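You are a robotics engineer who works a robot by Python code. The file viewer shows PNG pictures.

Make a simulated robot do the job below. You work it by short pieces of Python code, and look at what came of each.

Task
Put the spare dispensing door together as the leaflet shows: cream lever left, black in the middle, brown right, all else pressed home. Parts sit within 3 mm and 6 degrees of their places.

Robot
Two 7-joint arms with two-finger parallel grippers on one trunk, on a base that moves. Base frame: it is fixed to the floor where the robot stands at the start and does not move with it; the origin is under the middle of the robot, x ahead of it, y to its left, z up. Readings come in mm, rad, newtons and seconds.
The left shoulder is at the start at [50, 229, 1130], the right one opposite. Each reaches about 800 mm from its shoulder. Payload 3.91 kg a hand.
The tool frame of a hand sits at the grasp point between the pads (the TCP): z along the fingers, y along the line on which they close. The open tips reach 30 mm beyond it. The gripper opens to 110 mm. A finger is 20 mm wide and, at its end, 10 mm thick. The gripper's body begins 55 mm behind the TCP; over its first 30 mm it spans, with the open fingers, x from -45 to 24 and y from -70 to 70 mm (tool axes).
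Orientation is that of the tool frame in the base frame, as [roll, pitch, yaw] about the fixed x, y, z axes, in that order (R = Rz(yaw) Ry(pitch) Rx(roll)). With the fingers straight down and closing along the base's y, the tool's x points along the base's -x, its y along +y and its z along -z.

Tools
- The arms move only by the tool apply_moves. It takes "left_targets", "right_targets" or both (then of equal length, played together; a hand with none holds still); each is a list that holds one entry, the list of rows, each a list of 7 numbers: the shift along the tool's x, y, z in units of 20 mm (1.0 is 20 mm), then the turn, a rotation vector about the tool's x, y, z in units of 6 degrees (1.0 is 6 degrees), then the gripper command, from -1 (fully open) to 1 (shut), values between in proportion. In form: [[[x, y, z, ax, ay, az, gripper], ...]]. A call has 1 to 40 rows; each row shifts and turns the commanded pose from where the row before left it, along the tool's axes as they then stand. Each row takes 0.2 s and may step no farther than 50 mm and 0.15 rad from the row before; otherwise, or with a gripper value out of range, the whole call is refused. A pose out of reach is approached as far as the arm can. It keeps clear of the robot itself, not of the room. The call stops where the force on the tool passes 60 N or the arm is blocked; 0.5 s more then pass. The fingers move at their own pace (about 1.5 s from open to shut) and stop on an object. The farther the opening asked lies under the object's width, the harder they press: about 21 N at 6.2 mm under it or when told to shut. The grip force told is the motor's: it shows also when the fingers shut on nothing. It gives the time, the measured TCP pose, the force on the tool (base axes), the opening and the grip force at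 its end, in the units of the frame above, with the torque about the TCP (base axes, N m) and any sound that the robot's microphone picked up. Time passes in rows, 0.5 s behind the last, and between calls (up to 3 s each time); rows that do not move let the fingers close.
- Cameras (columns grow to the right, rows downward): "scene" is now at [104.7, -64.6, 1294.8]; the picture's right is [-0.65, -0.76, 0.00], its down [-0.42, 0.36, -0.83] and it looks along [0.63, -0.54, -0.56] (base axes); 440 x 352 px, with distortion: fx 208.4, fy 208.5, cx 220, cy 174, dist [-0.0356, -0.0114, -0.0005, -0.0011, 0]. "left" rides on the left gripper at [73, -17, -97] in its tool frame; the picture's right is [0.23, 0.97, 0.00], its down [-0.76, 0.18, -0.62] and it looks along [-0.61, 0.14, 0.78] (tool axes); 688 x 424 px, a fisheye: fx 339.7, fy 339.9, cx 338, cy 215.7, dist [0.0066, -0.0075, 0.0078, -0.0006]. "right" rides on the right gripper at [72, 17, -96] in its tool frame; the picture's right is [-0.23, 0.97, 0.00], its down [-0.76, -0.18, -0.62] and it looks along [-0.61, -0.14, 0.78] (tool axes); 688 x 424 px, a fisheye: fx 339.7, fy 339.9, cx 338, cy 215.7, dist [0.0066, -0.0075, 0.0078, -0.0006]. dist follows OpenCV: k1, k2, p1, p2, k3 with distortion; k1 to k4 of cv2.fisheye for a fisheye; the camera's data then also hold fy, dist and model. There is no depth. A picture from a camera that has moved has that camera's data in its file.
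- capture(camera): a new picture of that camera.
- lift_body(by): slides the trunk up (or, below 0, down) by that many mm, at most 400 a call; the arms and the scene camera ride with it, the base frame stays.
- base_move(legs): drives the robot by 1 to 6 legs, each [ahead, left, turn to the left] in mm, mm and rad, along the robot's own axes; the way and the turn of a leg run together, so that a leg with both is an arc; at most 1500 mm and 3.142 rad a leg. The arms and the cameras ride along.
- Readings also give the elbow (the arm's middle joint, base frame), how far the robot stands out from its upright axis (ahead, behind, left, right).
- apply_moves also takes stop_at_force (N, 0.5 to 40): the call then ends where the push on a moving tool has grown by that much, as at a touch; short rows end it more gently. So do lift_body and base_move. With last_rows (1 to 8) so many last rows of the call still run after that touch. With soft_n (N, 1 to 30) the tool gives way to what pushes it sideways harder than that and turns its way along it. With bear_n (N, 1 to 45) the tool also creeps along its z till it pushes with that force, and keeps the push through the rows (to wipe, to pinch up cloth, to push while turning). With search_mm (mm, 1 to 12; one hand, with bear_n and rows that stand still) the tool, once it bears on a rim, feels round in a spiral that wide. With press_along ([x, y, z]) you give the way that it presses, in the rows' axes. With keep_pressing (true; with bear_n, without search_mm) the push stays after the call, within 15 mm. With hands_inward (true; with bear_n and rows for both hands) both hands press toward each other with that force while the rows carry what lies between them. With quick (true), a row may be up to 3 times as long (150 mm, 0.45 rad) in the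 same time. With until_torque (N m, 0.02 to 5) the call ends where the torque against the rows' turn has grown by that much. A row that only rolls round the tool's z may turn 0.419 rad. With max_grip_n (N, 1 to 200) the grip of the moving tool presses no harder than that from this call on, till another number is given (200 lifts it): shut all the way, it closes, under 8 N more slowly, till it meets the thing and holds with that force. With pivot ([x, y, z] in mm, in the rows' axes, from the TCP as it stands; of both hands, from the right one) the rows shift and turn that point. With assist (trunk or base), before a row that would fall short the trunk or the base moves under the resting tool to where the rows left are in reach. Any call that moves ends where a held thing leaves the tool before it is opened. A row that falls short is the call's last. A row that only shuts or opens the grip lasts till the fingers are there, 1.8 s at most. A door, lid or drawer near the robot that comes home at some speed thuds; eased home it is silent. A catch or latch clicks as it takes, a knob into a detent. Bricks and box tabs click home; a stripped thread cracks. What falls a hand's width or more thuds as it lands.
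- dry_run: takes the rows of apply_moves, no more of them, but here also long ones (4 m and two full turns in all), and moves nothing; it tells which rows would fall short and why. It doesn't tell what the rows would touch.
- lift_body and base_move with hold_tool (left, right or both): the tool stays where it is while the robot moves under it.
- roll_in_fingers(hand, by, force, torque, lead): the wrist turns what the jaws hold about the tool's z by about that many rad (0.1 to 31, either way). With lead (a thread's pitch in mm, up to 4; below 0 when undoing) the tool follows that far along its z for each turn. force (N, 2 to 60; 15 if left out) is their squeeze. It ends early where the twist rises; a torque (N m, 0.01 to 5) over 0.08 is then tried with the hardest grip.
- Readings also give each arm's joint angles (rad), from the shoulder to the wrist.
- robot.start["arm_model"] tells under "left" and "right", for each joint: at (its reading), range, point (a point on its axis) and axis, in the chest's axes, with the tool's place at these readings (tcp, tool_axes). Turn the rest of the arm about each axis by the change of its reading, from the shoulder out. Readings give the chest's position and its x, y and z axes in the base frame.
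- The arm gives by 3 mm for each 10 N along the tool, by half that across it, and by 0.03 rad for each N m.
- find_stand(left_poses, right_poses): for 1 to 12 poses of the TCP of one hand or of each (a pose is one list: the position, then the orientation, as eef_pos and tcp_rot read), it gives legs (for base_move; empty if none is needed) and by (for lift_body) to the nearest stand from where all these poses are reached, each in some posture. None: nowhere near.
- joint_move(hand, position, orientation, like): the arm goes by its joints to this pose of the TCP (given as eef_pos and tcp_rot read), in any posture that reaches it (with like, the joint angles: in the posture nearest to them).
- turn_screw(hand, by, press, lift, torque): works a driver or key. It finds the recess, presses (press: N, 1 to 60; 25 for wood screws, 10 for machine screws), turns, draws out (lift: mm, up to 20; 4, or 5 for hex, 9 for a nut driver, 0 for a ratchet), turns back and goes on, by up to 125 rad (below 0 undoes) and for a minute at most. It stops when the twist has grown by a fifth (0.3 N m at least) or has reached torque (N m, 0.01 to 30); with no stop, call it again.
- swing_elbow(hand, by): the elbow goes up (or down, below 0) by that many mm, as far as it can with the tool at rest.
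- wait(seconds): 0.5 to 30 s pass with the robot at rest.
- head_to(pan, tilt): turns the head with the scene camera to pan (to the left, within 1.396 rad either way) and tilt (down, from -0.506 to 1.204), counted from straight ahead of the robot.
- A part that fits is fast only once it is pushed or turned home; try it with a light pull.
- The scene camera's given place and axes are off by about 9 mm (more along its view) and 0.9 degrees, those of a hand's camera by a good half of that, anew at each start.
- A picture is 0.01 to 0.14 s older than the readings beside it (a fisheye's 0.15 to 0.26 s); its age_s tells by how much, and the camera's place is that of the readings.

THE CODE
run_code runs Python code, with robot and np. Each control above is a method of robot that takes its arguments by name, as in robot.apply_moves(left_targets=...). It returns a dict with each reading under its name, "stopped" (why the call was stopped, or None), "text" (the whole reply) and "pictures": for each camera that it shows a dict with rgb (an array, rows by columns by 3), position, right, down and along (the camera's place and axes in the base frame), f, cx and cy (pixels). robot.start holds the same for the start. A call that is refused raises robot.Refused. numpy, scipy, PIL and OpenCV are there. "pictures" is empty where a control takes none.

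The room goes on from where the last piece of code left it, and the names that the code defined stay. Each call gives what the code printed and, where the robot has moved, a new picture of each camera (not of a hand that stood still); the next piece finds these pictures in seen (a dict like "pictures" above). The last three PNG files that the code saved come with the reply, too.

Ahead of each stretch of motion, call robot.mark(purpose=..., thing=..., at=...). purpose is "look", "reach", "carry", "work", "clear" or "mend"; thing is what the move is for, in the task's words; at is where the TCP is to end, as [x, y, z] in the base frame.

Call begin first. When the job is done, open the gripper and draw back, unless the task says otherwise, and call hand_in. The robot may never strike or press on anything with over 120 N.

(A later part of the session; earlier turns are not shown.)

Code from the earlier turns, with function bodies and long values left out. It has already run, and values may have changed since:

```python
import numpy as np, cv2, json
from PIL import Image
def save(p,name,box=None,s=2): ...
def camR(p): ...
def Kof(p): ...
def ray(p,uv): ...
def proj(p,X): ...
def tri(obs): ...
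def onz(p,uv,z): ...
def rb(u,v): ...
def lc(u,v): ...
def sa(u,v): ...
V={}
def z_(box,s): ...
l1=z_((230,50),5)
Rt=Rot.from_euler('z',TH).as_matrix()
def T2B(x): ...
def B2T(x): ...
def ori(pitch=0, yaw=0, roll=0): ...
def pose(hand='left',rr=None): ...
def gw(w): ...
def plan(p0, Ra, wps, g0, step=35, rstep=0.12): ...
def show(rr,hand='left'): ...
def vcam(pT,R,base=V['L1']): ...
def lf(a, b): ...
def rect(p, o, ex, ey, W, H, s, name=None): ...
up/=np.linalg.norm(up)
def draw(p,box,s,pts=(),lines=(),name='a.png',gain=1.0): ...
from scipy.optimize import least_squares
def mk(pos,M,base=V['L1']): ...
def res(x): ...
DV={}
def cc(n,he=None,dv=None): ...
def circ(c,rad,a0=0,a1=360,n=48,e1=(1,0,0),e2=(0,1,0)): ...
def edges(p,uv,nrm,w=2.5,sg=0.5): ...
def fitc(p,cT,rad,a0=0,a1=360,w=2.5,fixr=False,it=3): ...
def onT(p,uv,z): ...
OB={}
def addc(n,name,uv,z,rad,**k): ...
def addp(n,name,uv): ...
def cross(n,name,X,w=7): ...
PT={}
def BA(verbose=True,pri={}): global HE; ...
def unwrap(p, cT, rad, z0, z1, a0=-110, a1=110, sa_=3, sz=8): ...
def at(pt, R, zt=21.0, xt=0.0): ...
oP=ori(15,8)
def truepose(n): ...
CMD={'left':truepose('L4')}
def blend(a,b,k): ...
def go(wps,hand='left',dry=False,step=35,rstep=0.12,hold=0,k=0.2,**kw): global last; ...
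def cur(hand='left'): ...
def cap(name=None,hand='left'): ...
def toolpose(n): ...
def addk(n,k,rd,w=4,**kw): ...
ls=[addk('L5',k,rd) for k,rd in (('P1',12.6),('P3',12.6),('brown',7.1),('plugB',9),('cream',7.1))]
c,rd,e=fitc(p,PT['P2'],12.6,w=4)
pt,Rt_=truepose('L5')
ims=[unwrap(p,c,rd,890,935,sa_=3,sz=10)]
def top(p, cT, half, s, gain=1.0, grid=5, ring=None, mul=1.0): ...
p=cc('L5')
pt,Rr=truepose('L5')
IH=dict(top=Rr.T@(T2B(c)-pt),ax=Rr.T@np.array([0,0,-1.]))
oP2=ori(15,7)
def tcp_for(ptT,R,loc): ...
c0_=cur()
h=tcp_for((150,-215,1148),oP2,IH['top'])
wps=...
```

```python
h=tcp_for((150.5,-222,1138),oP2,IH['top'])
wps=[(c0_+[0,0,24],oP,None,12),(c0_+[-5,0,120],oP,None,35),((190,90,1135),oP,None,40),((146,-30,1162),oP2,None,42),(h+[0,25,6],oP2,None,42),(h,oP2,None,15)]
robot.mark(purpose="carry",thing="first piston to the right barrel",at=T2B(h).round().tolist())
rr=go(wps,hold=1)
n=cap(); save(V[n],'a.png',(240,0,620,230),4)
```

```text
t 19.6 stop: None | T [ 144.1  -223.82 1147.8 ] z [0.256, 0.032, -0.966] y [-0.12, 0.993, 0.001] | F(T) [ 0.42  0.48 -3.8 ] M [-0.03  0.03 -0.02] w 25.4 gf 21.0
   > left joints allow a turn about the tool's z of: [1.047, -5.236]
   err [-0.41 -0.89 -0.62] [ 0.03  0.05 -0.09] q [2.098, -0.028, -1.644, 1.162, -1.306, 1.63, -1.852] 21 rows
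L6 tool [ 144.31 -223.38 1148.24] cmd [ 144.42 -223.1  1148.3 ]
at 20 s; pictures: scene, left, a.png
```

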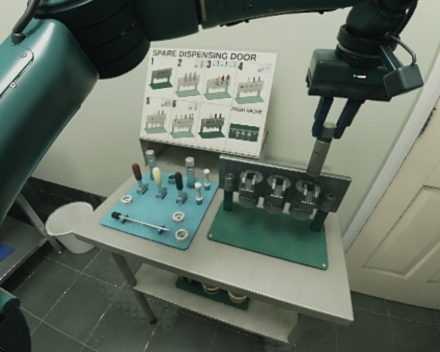

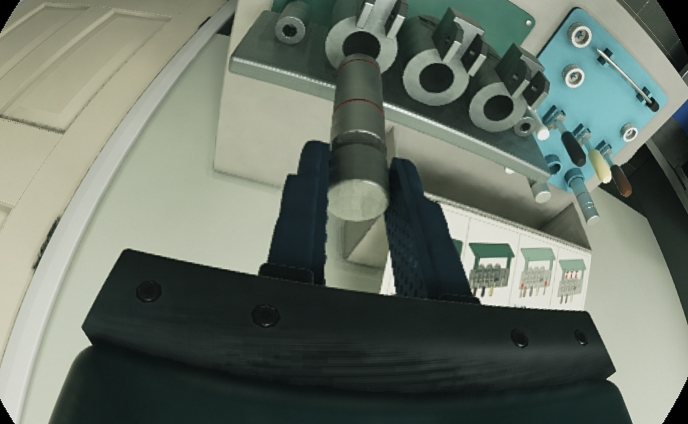

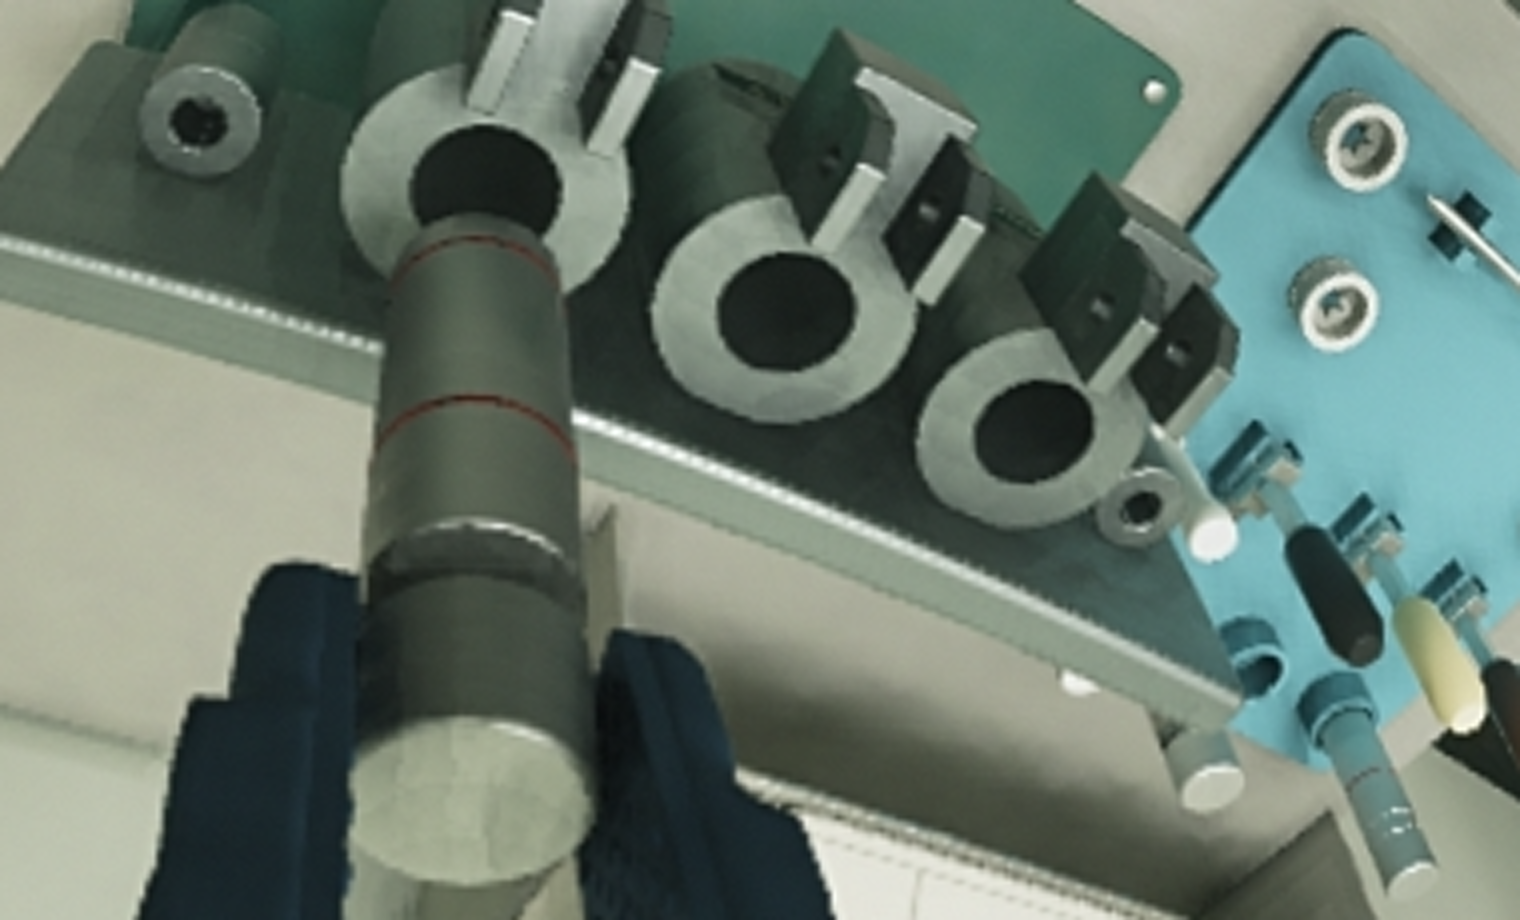

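```python
a6=z_((240,0),4)
ls=[addc('L6',nm,a6(*uv),z,rd,**kw) for nm,uv,z,rd,kw in [('bM',(787,311),999,13,{}),('bL',(1034,430),999,13,{}),('bR',(486,190),999,13,dict(a0=60,a1=270)),('hR',(202,120),980,11.5,{}),('hL',(1141,507),980,11.5,dict(w=1.5)),('cap1',(1364,145),837.5,16,dict(w=1.5)),('cap2',(1338,310),838,16,dict(w=1.5)),('plugF',(1212,538),898,9,dict(w=1.5)),('P1',(1212,787),931,12.6,dict(w=1.5))]]
addp('L6','scrFL',a6(1154,93)); addp('L6','black',a6(1363,648)); addp('L6','cream',a6(1466,717))
BA(False)
for k in ('bR','bM','bL','hR','hL','P1','P3'): print(k,PT[k],{v:(proj(cc(v),T2B(PT[k]))-OB[k][v]).round(1).tolist() for v in OB[k]})
print(DV['L6'])
p=cc('L6'); pt,Rr=truepose('L6'); tp=B2T(pt+Rr@IH['top']); ax=Rt.T@Rr@IH['ax']; print('top',tp,ax)
for d_,rd in ((51,12.7),(100,12.7),(0,12.55)): ls.append(T2B(circ(tp+d_*ax,rd,90,270)))
draw(p,(240,0,620,230),4,lines=ls);
for k in ('bM','bL'): print(fitc(p,PT[k],13), fitc(p,PT[k],25,a0=-120,a1=120))
```

```text
L6 bM [ 152.44 -161.61  999.  ] 13.13 0.1
L6 bL [ 152.78 -101.9   999.  ] 13.08 0.1
L6 bR [ 152.   -221.29  999.  ] 13.08 0.09
L6 hR [ 164.03 -273.    980.  ] 11.42 0.1
L6 hL [164.95 -51.1  980.  ] 11.72 0.19
L6 cap1 [ 70.85  46.93 837.5 ] 15.63 0.08
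L6 cap2 [123.58  81.71 838.  ] 15.67 0.1
L6 plugF [199.7   51.49 898.  ] 9.19 0.31
L6 P1 [269.67 104.83 931.  ] 12.7 0.2
HE [-2.29 -5.8   3.31  0.14 -0.13  0.28] sd [0.47 0.34 0.67 0.08 0.14 0.1 ] cost 36.1
bR [ 149.76 -222.05 1002.19] {'L1': [0.0, -0.1], 'L6': [-0.0, 0.0]}
bM [ 151.11 -162.17  999.73] {'L1': [0.0, -0.0], 'L6': [-0.0, 0.0]}
bL [ 151.64 -102.22  999.09] {'L1': [0.0, -0.1], 'L6': [-0.0, 0.1]}
hR [ 161.51 -273.01  983.59] {'L1': [-0.0, 0.2], 'L6': [0.0, -0.1]}
hL [164.15 -50.4  978.84] {'L1': [-0.0, 0.0], 'L6': [0.0, -0.0]}
P1 [267.78 104.89 930.51] {'L3': [-0.2, -0.1], 'L0': [0.2, -0.2], 'L4': [0.1, 0.1], 'L5': [-0.0, 0.1], 'L6': [0.1, -0.2]}
P3 [267.5  244.06 930.89] {'L3': [-0.1, 0.4], 'L1': [-0.3, -0.2], 'L4': [0.1, -0.3], 'L5': [0.1, 0.1]}
[-0.64 -0.06 -0.08  0.01  0.04  0.03]
top [ 149.67 -222.63 1137.73] [-0. -0. -1.]
(array([ 151.09, -162.18,  999.73]), np.float64(13.085021029079108), 0.0949089624994247) (array([ 151.07, -162.19,  999.73]), np.float64(24.904646152411527), 0.09853549414493172)
(array([ 151.58, -102.23,  999.09]), np.float64(13.07016774040508), 0.09278739068206465) (array([ 151.51, -102.33,  999.09]), np.float64(24.88361340970769), 0.15222232294764915)
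at 20 s; pictures: a.png
```

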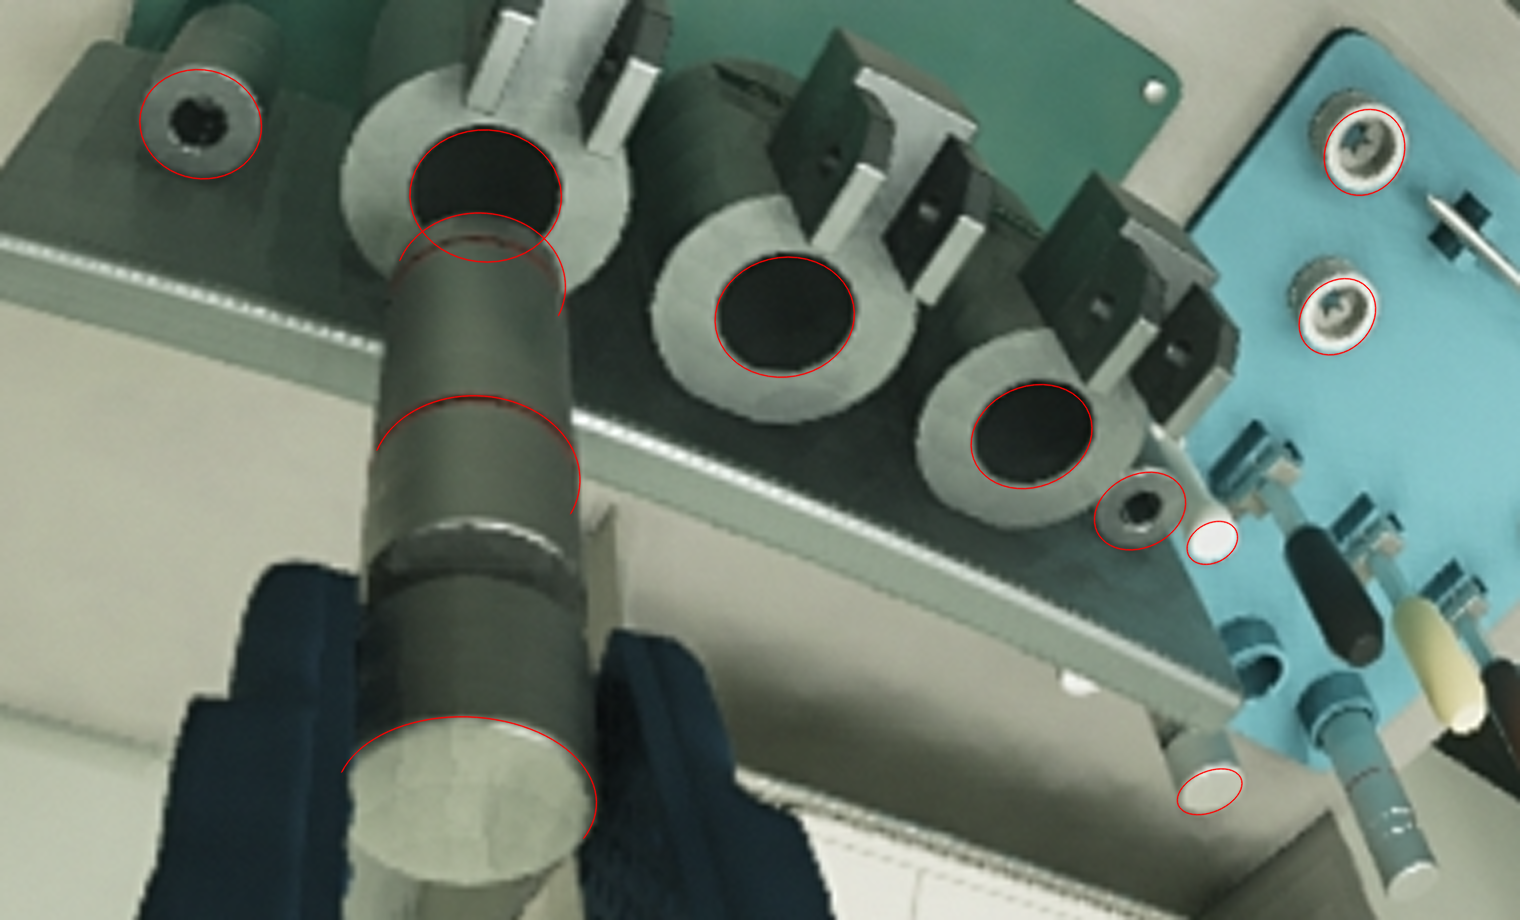

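```python
c0_=cur(); dl=np.array([1.0,0.7,0])
robot.mark(purpose="work",thing="press first piston into the right barrel",at=T2B(c0_+dl+[0,0,-108]).round().tolist())
rr=go([(c0_+dl+[0,0,-27],None,None,14)],k=0)
rr=go([(c0_+dl+[0,0,-100],None,None,5)],stop_at_force=15,k=0)
n=cap(); save(V[n],'a.png',(240,0,620,260),4)
```

```text
t 20.5 stop: None | T [ 144.88 -221.95 1121.4 ] z [0.256, 0.032, -0.966] y [-0.12, 0.993, 0.001] | F(T) [-0.11 -0.53 -3.7 ] M [-0.02  0.03 -0.02] w 25.4 gf 21.0
   > left joints allow a turn about the tool's z of: [1.047, -5.236]
   err [-0.55  0.46  0.1 ] [ 0.02  0.04 -0.07] q [2.072, -0.005, -1.686, 1.23, -1.316, 1.571, -1.819] 2 rows
t 23.9 stop: None | T [ 143.91 -223.34 1047.  ] z [0.256, 0.032, -0.966] y [-0.12, 0.993, 0.001] | F(T) [-0.8  -0.65 -3.1 ] M [-0.01  0.11  0.03] w 25.4 gf 21.2
   > left joints allow a turn about the tool's z of: [1.222, -5.061]
   err [-1.51 -0.94 -1.3 ] [ 0.02  0.04 -0.07] q [1.963, 0.01, -1.758, 1.344, -1.405, 1.449, -1.728] 15 rows
L7 tool [ 144.92 -222.86 1047.39] cmd [ 145.42 -222.4  1048.3 ]
at 24 s; pictures: scene, left, a.png
```

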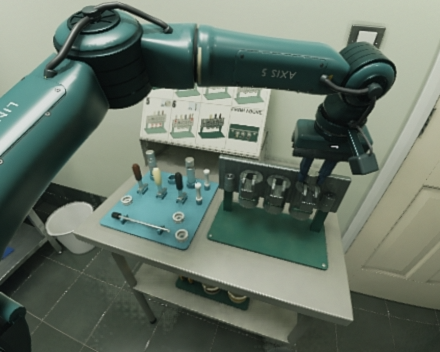

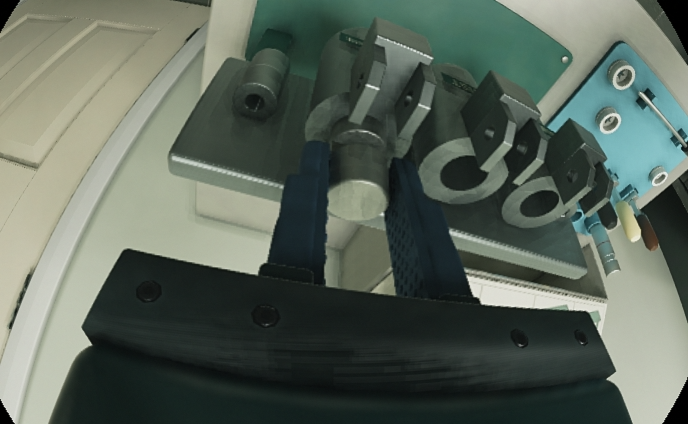

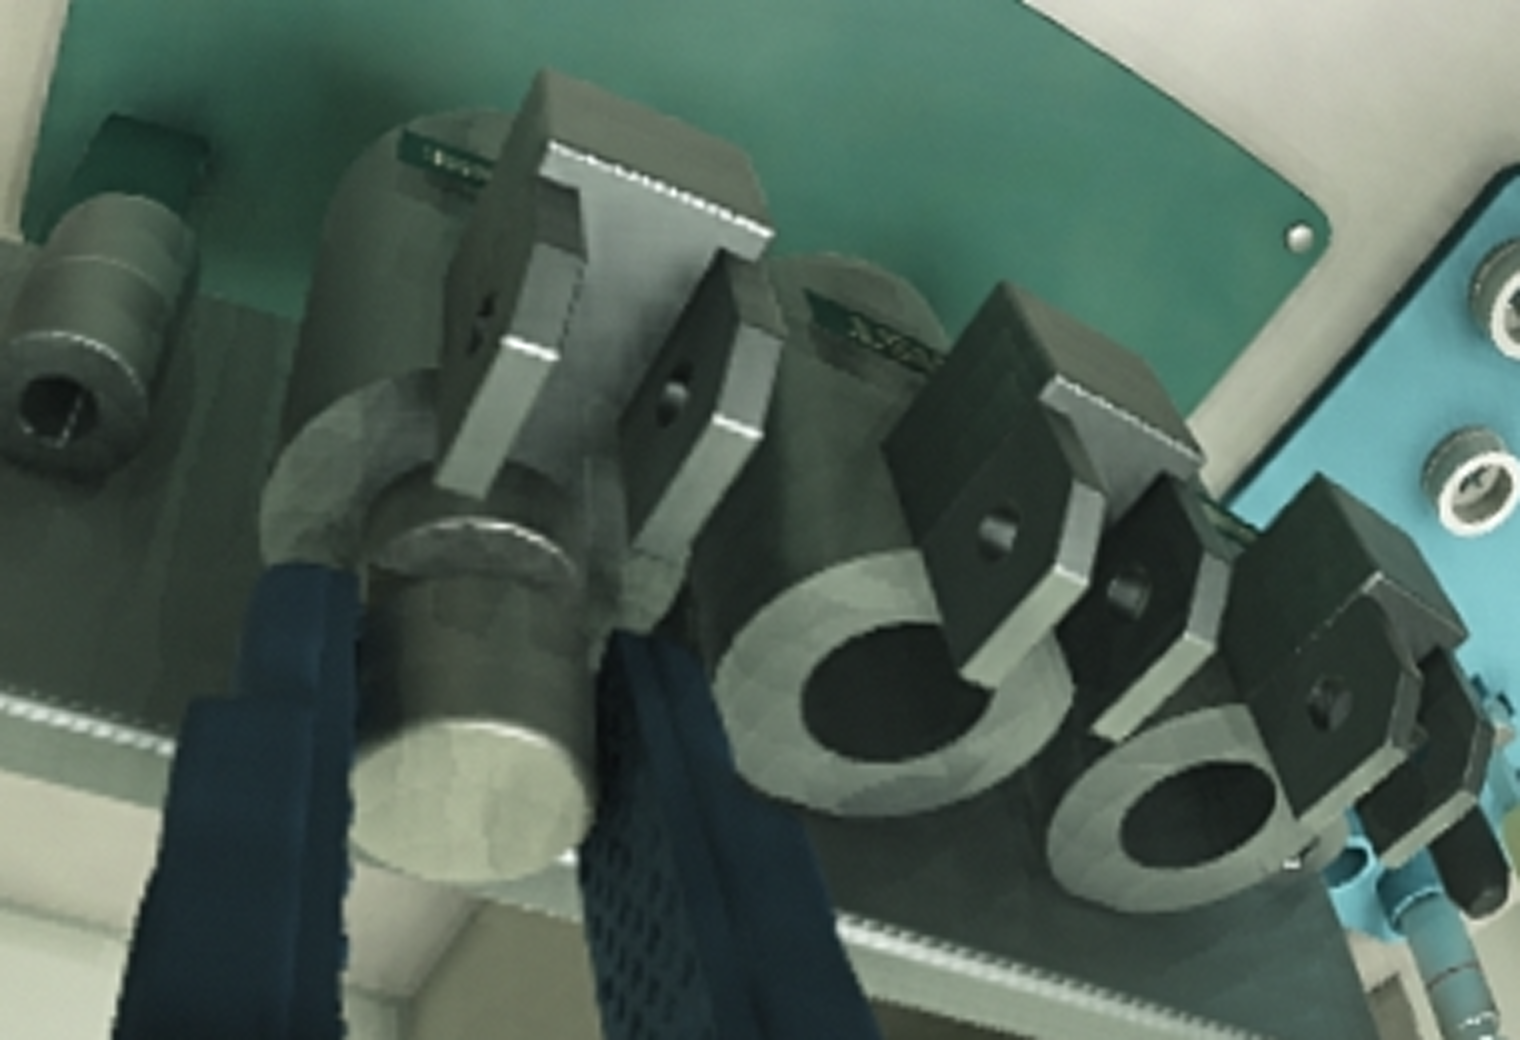

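```python
ls=[addk('L7','bM',13.08,a0=-120,a1=100),addk('L7','bL',13.08,a0=-120,a1=100),addk('L7','hR',11.4),addk('L7','cap1',15.7,w=2),addk('L7','cap2',15.7,w=2)]
addp('L7','scrFL',a6(1299,238))
# middle yoke: right lug top corners (rear outer, rear inner, front outer, front inner), holes, block corners
for nm,u6,u7 in [('M_rl_ro',(812,241),(963,676)),('M_rl_ri',(829,251),(993,689)),('M_rl_fo',(862,162),(1057,572)),('M_rl_fi',(882,171),(1087,586)),
                 ('M_ll_ri',(916,297),(1094,732)),('M_ll_ro',(933,306),(1115,743)),('M_ll_fi',(963,215),(1186,635)),('M_ll_fo',(982,224),(1207,647)),
                 ('M_holeRo',(829,162),(998,535)),('M_holeLi',(928,211),(1128,592)),('L_holeRo',(1101,307),(1329,702)),
                 ('M_blk_tr',(861,68),(1056,376)),('M_blk_tl',(977,127),(1201,463)),('M_blk_br',(839,28),(1002,281))]:
    addp('L6',nm,a6(*u6)); addp('L7',nm,a6(*u7))
BA(False)
for k in OB:
    if k[:2] in ('M_','L_') or k[0] in 'bh': print(k,PT[k],{v:(proj(cc(v),T2B(PT[k]))-OB[k][v]).round(1).tolist() for v in OB[k]})
p=cc('L7'); pt,Rr=truepose('L7'); print('top',B2T(pt+Rr@IH['top']),DV['L7'])
for sy in (-1,1): print([B2T(pt+Rr@np.array([x,sy*y,30])).round(1).tolist() for x in (10,-10) for y in (12.7,22.7)])
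print('plate',tri([(cc('L7'),(169,156)),(cc('L6'),(230.5,58))])[0].round(1),B2T(tri([(cc('L7'),(169,156)),(cc('L6'),(230.5,58))])[0]))
```

```text
L7 bM [ 150.18 -163.2   999.73] 13.01 0.08
L7 bL [ 150.81 -103.18  999.09] 13.07 0.1
L7 hR [ 160.09 -273.29  983.59] 11.53 0.14
L7 cap1 [ 68.62  46.33 837.96] 15.59 0.07
L7 cap2 [121.38  81.53 838.33] 15.69 0.11
HE [-2.29 -5.74  3.3   0.15 -0.13  0.3 ] sd [0.45 0.34 0.67 0.08 0.13 0.09] cost 59.0
brown [190.06 244.58 931.4 ] {'L3': [-0.0, 0.1], 'L1': [0.5, 0.1], 'L0': [-0.1, 0.0], 'L4': [-0.0, 0.1], 'L5': [-0.0, -0.2]}
black [190.14 104.79 929.83] {'L3': [0.1, -0.3], 'L1': [-0.3, 0.4], 'L0': [-0.0, 0.2], 'L6': [-0.2, 0.1]}
bR [ 150.68 -221.95  999.87] {'L1': [0.0, -0.1], 'L6': [-0.0, 0.0]}
bM [ 151.72 -161.68  998.  ] {'L1': [0.1, -0.0], 'L6': [0.1, -0.1], 'L7': [-0.1, 0.0]}
bL [ 151.96 -101.64  997.93] {'L1': [0.1, -0.1], 'L6': [0.1, -0.1], 'L7': [-0.1, 0.1]}
hL [164.41 -49.98 978.1 ] {'L1': [-0.0, 0.0], 'L6': [0.0, -0.0]}
hR [ 163.07 -273.51  979.86] {'L1': [-0.1, 0.2], 'L6': [0.0, -0.1], 'L7': [0.0, 0.0]}
M_rl_ro [ 128.05 -174.61 1020.7 ] {'L6': [-0.3, 0.1], 'L7': [0.2, -0.1]}
M_rl_ri [ 127.68 -171.19 1021.55] {'L6': [0.5, -0.2], 'L7': [-0.3, 0.1]}
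M_rl_fo [ 111.99 -174.21 1020.21] {'L6': [-0.2, 0.1], 'L7': [0.1, -0.0]}
M_rl_fi [ 111.46 -170.87 1021.13] {'L6': [-0.0, 0.0], 'L7': [0.0, -0.0]}
M_ll_ri [ 130.06 -152.19 1018.2 ] {'L6': [-0.4, 0.1], 'L7': [0.2, -0.1]}
M_ll_ro [ 130.03 -148.78 1018.59] {'L6': [-0.4, 0.2], 'L7': [0.3, -0.1]}
M_ll_fi [ 112.41 -153.98 1019.27] {'L6': [-0.1, 0.1], 'L7': [0.1, -0.0]}
M_ll_fo [ 112.38 -150.41 1019.41] {'L6': [-0.5, 0.2], 'L7': [0.3, -0.1]}
M_holeRo [ 117.71 -174.03 1008.38] {'L6': [0.2, -0.1], 'L7': [-0.2, 0.1]}
M_holeLi [ 117.91 -153.22 1006.86] {'L6': [0.5, -0.2], 'L7': [-0.3, 0.1]}
L_holeRo [ 117.77 -114.   1007.76] {'L6': [0.3, -0.2], 'L7': [-0.2, 0.1]}
M_blk_tr [ 102.51 -173.15  996.97] {'L6': [0.6, -0.3], 'L7': [-0.3, 0.2]}
M_blk_tl [ 102.4  -150.14  997.94] {'L6': [-0.1, 0.1], 'L7': [0.1, -0.1]}
M_blk_br [ 102.63 -172.75  975.17] {'L6': [-0.2, 0.1], 'L7': [0.1, -0.1]}
top [ 151.03 -221.67 1036.94] [ 0.17  0.24 -0.02 -0.04 -0.02 -0.02]
[[144.7, -235.4, 1015.8], [145.9, -245.4, 1015.8], [163.9, -233.1, 1021.0], [165.1, -243.0, 1021.0]]
[[141.6, -210.2, 1015.8], [140.4, -200.3, 1015.8], [160.8, -207.9, 1021.0], [159.6, -198.0, 1021.0]]
plate [ 536.8 -870.3 1014.4] [ 179.85 -305.79 1014.36]
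at 24 s; pictures: none, as the robot has not moved
```

```python
c0_=cur()
rr=go([(c0_+[0,0,-16],None,None,2)],stop_at_force=18,k=0)
n=cap(); save(V[n],'a.png',(240,0,620,260),4)
```

```text
t 26.1 stop: stopped in row 8 (left hand): the force on the tool changed by as much as was asked; the commanded pose now lies on the row's line, as far along as the tool got | T [ 144.9  -223.77 1042.5 ] z [0.256, 0.032, -0.966] y [-0.12, 0.993, 0.001] | F(T) [-1.22 -1.14 -2.6 ] M [-0.03  0.04  0.02] w 25.4 gf 21.0
   > left joints allow a turn about the tool's z of: [1.222, -5.061]
   > stopped in row 8 (left hand): the force on the tool changed by as much as was asked; the commanded pose now lies on the row's line, as far along as the tool got
   err [-0.52 -1.37 10.2 ] [ 0.02  0.04 -0.07] q [1.957, 0.012, -1.759, 1.349, -1.412, 1.443, -1.724] 8 rows
L8 tool [ 145.09 -223.9  1042.86] cmd [ 144.9  -223.77 1042.5 ]
at 26 s; pictures: scene, left, a.png
```

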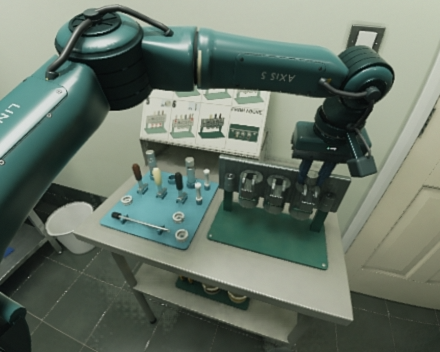

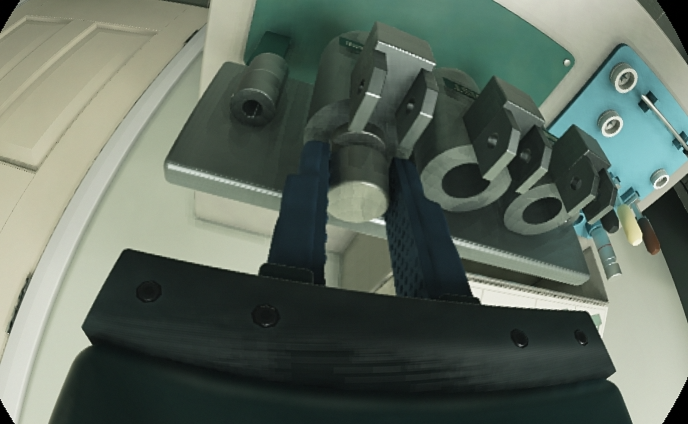

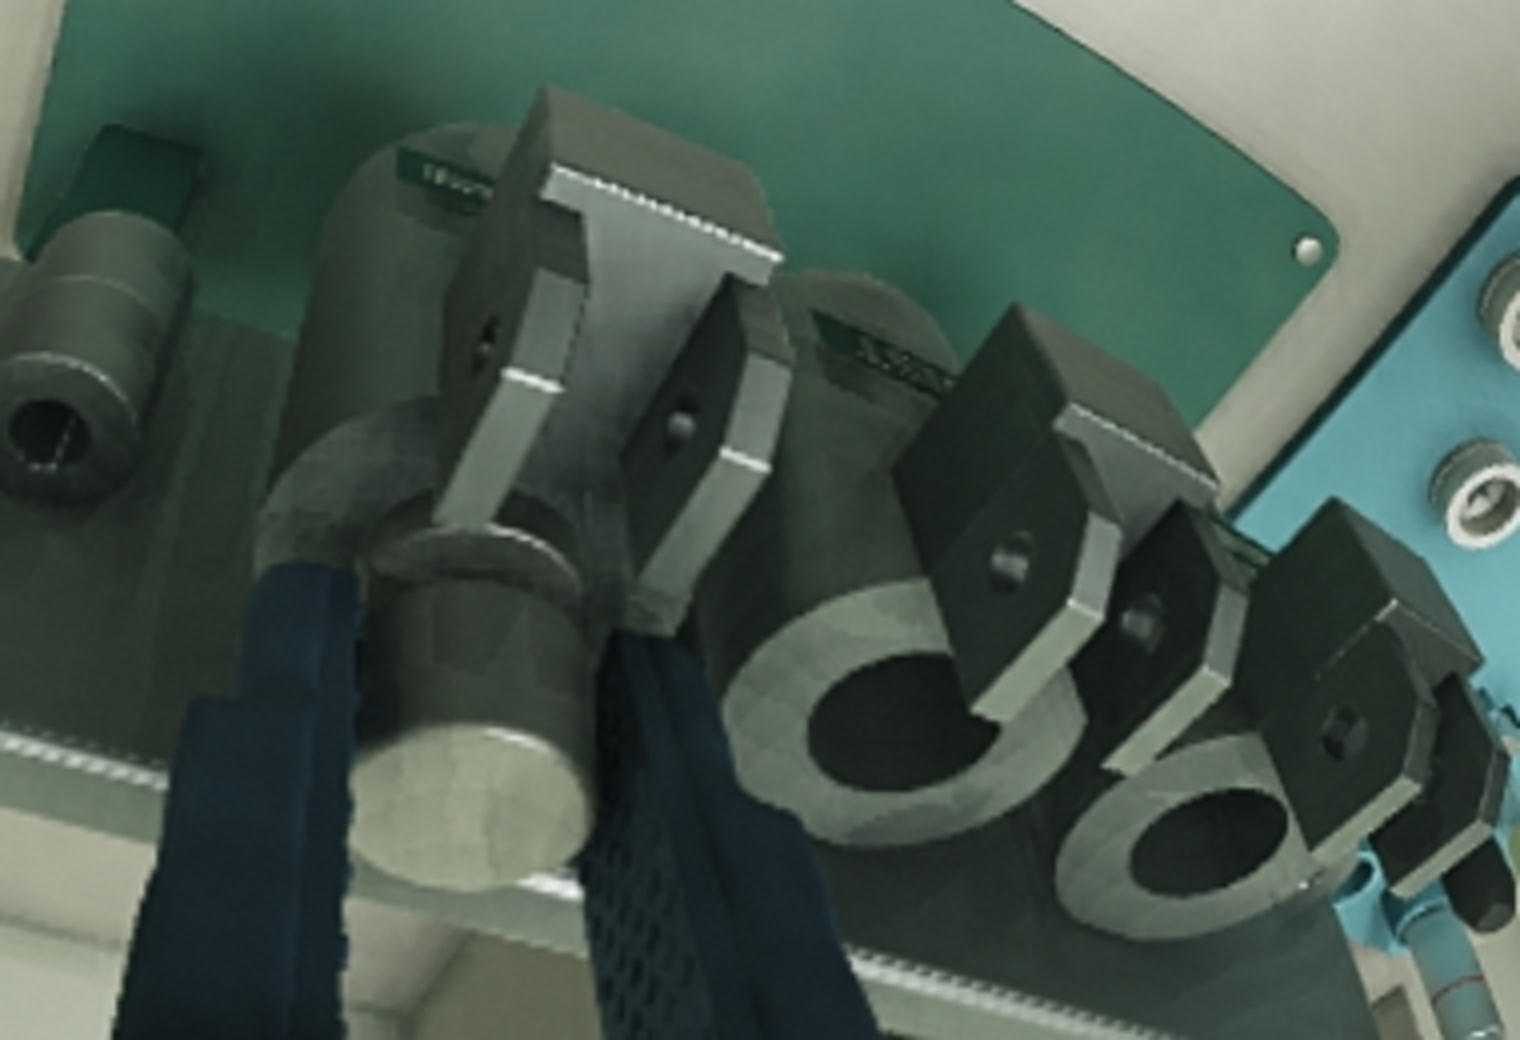

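```python
def ptop(n,bore='bR',guess=1032):
    # height of a piston's top over the barrel, from one view (camera re-seated on the visible bores)
    p=cc(n); b=PT[bore]; best=[]
    c,rd,e=fitc(p,(b[0],b[1],guess),12.55,w=4); uv=proj(p,T2B(c))
    zs=np.arange(guess-10,guess+10,.1); er=[np.linalg.norm(proj(p,T2B([b[0],b[1],z]))-uv) for z in zs]
    return zs[np.argmin(er)],min(er),rd
def seat(n,items):
    for k,rd,kw in items: addk(n,k,rd,**kw)
    ks=[i[0] for i in items]; X=T2B([PT[k] for k in ks]); U=np.array([OB[k][n] for k in ks])
    f=lambda d:np.r_[((proj(cc(n,dv=d),X)-U)/.25).ravel(),d[:3]/1.0,d[3:]/.15]
    s_=least_squares(f,np.zeros(6),loss='soft_l1',f_scale=2); DV[n]=s_.x; print(n,'dv',s_.x,'res',(s_.fun[:-6]*.25).round(1))
PT['bR']=np.array([151.4,-221.7,998])
IT=[('bM',13.08,dict(a0=-120,a1=100)),('bL',13.08,dict(a0=-120,a1=100)),('hR',11.4,{}),('cap1',15.7,dict(w=2)),('cap2',15.7,dict(w=2))]
seat('L8',IT); print(ptop('L8'),ptop('L7',guess=1037))
def dn(hand='left'): return (CMD[hand][1].T@np.array([0,0,-1.])).tolist()
rr=go([],hold=6,bear_n=28,press_along=dn())
n=cap(); seat(n,IT); print(ptop(n)); save(V[n],'a.png',(240,0,620,260),4)
```

```text
L8 bM [ 152.37 -162.18  998.  ] 13.33 0.05
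L8 bL [ 152.71 -101.53  997.93] 13.29 0.08
L8 hR [ 164.16 -274.86  979.86] 11.63 0.13
L8 cap1 [ 69.72  46.19 838.04] 15.66 0.11
L8 cap2 [122.44  81.44 838.44] 15.7 0.13
L8 dv [ 0.27  1.22 -0.89 -0.02  0.2  -0.04] res [-0.1  0.3 -0.1  0.1  0.2 -0.2 -0.  -0.2 -0.  -0.1]
(np.float64(1032.2000000000023), np.float64(0.09089059362299712), np.float64(12.511429419726355)) (np.float64(1036.899999999991), np.float64(1.0352993983443513), np.float64(12.19148211190889))
t 27.7 stop: None | T [ 144.41 -222.74 1033.3 ] z [0.268, 0.028, -0.963] y [-0.121, 0.993, -0.004] | F(T) [-0.57 -2.44 16.2 ] M [ 0.04 -0.06  0.  ] w 25.4 gf 20.7
   > left joints allow a turn about the tool's z of: [1.222, -5.061]
   err [-0.49  1.03 -9.2 ] [-0.2  -0.72  0.04] q [1.941, 0.017, -1.772, 1.367, -1.438, 1.421, -1.705] 6 rows
L9 tool [ 144.27 -222.84 1033.03] cmd [ 144.41 -222.74 1033.3 ]
L9 bM [ 149.63 -163.58  998.  ] 13.06 0.08
L9 bL [ 150.01 -104.22  997.93] 13.04 0.09
L9 hR [ 161.28 -274.    979.86] 11.47 0.2
L9 cap1 [ 68.06  44.69 838.04] 15.57 0.09
L9 cap2 [120.45  79.66 838.44] 15.59 0.1
L9 dv [ 0.82  0.65  1.4  -0.1   0.02 -0.07] res [-0.1  0.2  0.1  0.1  0.1 -0.2 -0.1 -0.1 -0.1 -0.1]
(np.float64(1031.700000000002), np.float64(2.053080747049986), np.float64(12.633276204417848))
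at 28 s; pictures: scene, left, a.png
```

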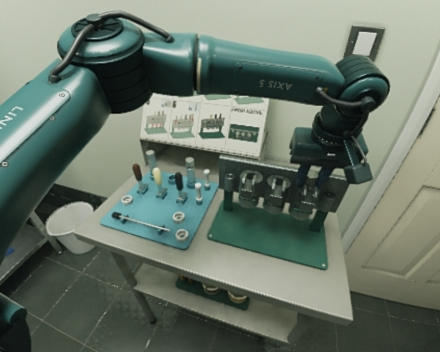

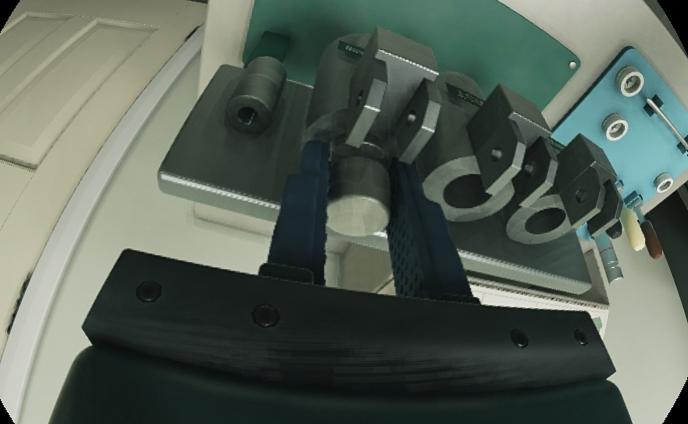

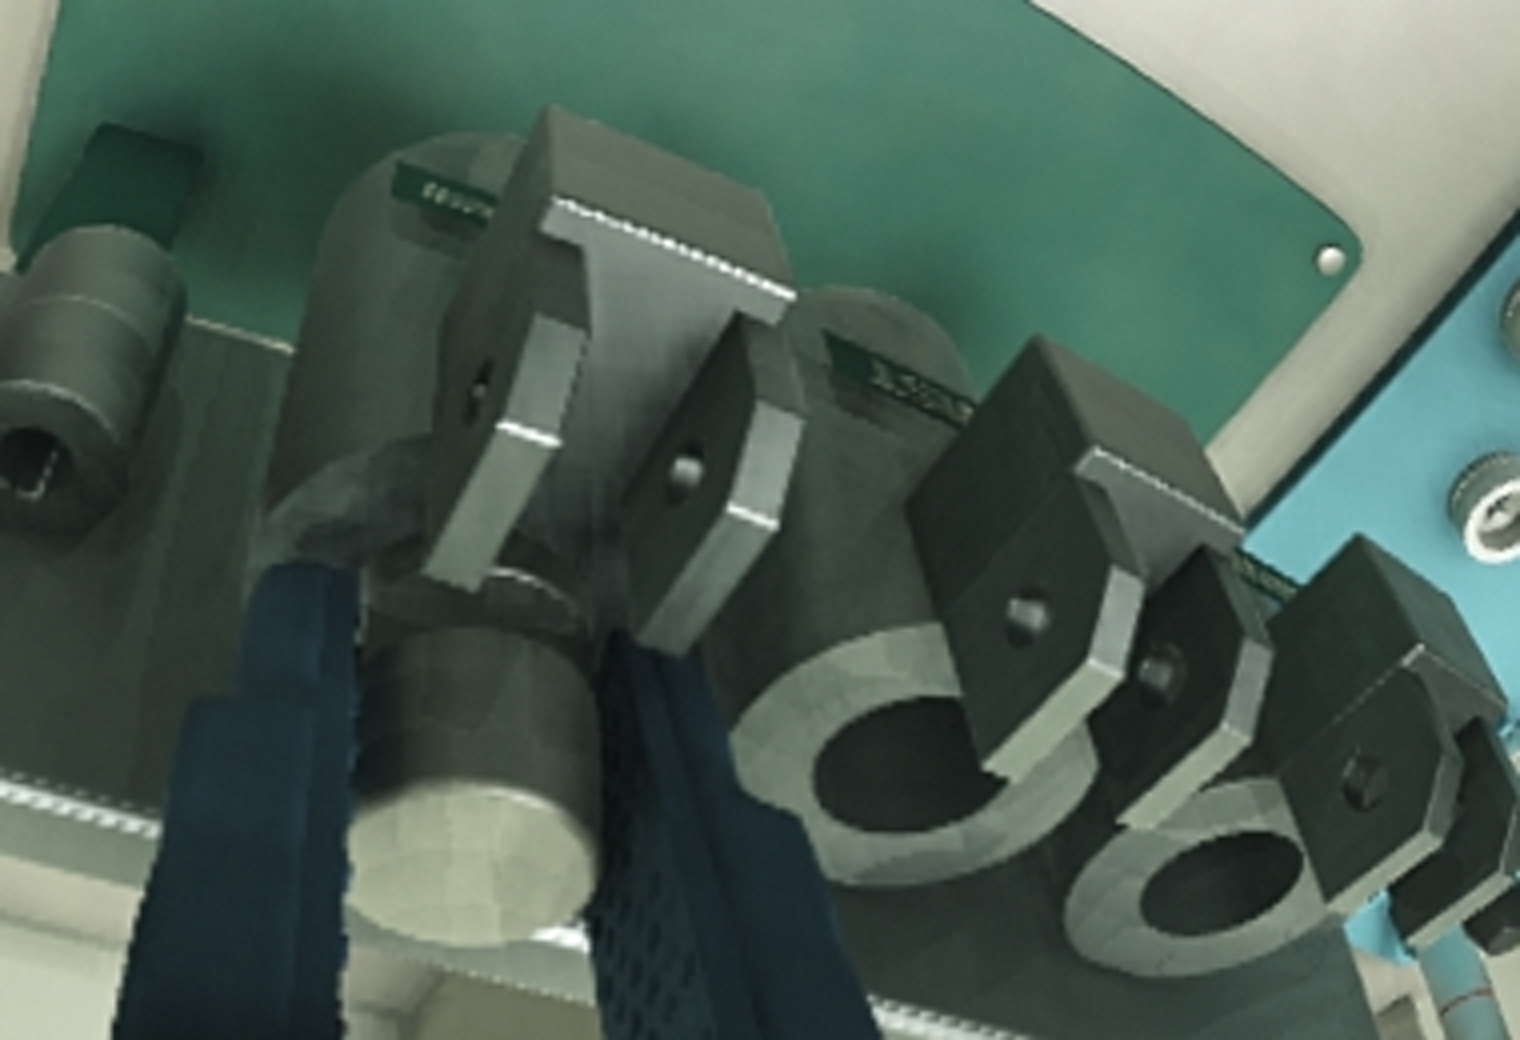

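```python
c_=robot.capture(camera='scene'); print(c_.keys(),c_['text'])
c0_=cur()
for pit,yaw in ((15,70),(8,70),(0,70),(15,60)):
    o=ori(pit,yaw); g=at((267.7,104.9,922),o)
    print(pit,yaw); d=go([(c0_+[0,0,45],None),((170,0,1085),ori(pit,yaw*.6)),(g+[0,0,40],o),(g,o),(g+[0,0,150],o)],dry=True,step=50,rstep=.15)
for pit,yaw in ((15,-10),(15,-20),(30,-20),(30,-30),(40,-40),(45,-55),(0,123)):
    o=ori(pit,yaw); g=at((267.5,244,922),o)
    print(pit,yaw); d=go([(c0_+[0,0,45],None),((170,0,1085),ori(pit,yaw*.5)),(g+[0,0,40],o),(g,o),(g+[0,0,50],o)],dry=True,step=50,rstep=.15)
```

```text
dict_keys(['stopped', 'text', 'taken', 'pictures']) taken
15 70
14 rows; every row is in reach
8 70
14 rows; every row is in reach
0 70
14 rows; every row is in reach
15 60
14 rows; every row is in reach
15 -10
14 rows; left hand would fall short: row 12, 14 (row 12: joint 7 at its end (1 is at the shoulder); short by 33.0 mm and 0.017 rad; another posture of the arm reaches the last pose; with assist the robot looks for a place from which the rows are in reach)
15 -20
14 rows; left hand would fall short: row 11, 12, 14 (row 11: joint 7 at its end (1 is at the shoulder); short by 36.0 mm and 0.017 rad; another posture of the arm reaches the last pose; with assist the robot looks for a place from which the rows are in reach)
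30 -20
14 rows; left hand would fall short: row 11, 12, 14 (row 11: joint 7 at its end (1 is at the shoulder); short by 16.0 mm and 0.017 rad; another posture of the arm reaches the last pose; with assist the robot looks for a place from which the rows are in reach)
30 -30
14 rows; left hand would fall short: row 10, 11, 12, 14 (row 10: joint 7 at its end (1 is at the shoulder); short by 19.0 mm and 0.017 rad; another posture of the arm reaches the last pose; with assist the robot looks for a place from which the rows are in reach)
40 -40
14 rows; left hand would fall short: row 9, 10, 11, 12 (row 9: joint 7 at its end (1 is at the shoulder); short by 10.0 mm and 0.017 rad; another posture of the arm reaches the last pose; with assist the robot looks for a place from which the rows are in reach)
45 -55
15 rows; left hand would fall short: row 9, 10, 11, 12, 13 (row 9: joint 7 at its end (1 is at the shoulder); short by 11.0 mm and 0.035 rad; another posture of the arm reaches the last pose; with assist the robot looks for a place from which the rows are in reach)
0 123
18 rows; every row is in reach
at 28 s; pictures: scene
```

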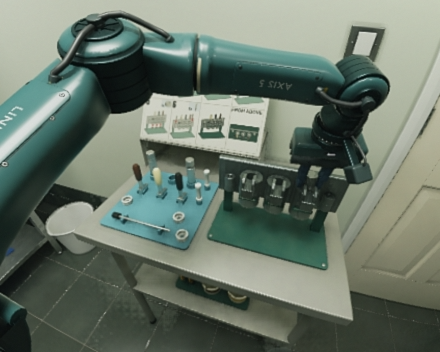

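```python
ims=[]
for n in ('L2','L3','L4','L5'):
    im=rect(cc(n),np.array((318,345,949))+up*75,(0,-1,0),-up,440,95,3.4); cv2.putText(im,n,(5,20),0,.7,(255,0,0),2); ims.append(im)
Image.fromarray(np.vstack(ims)).save('a.png')
save(V['L7'],'b.png',(160,120,260,220),8); save(V['L6'],'c.png',(215,20,315,120),8)
```

```text
at 28 s; pictures: a.png, b.png, c.png
```

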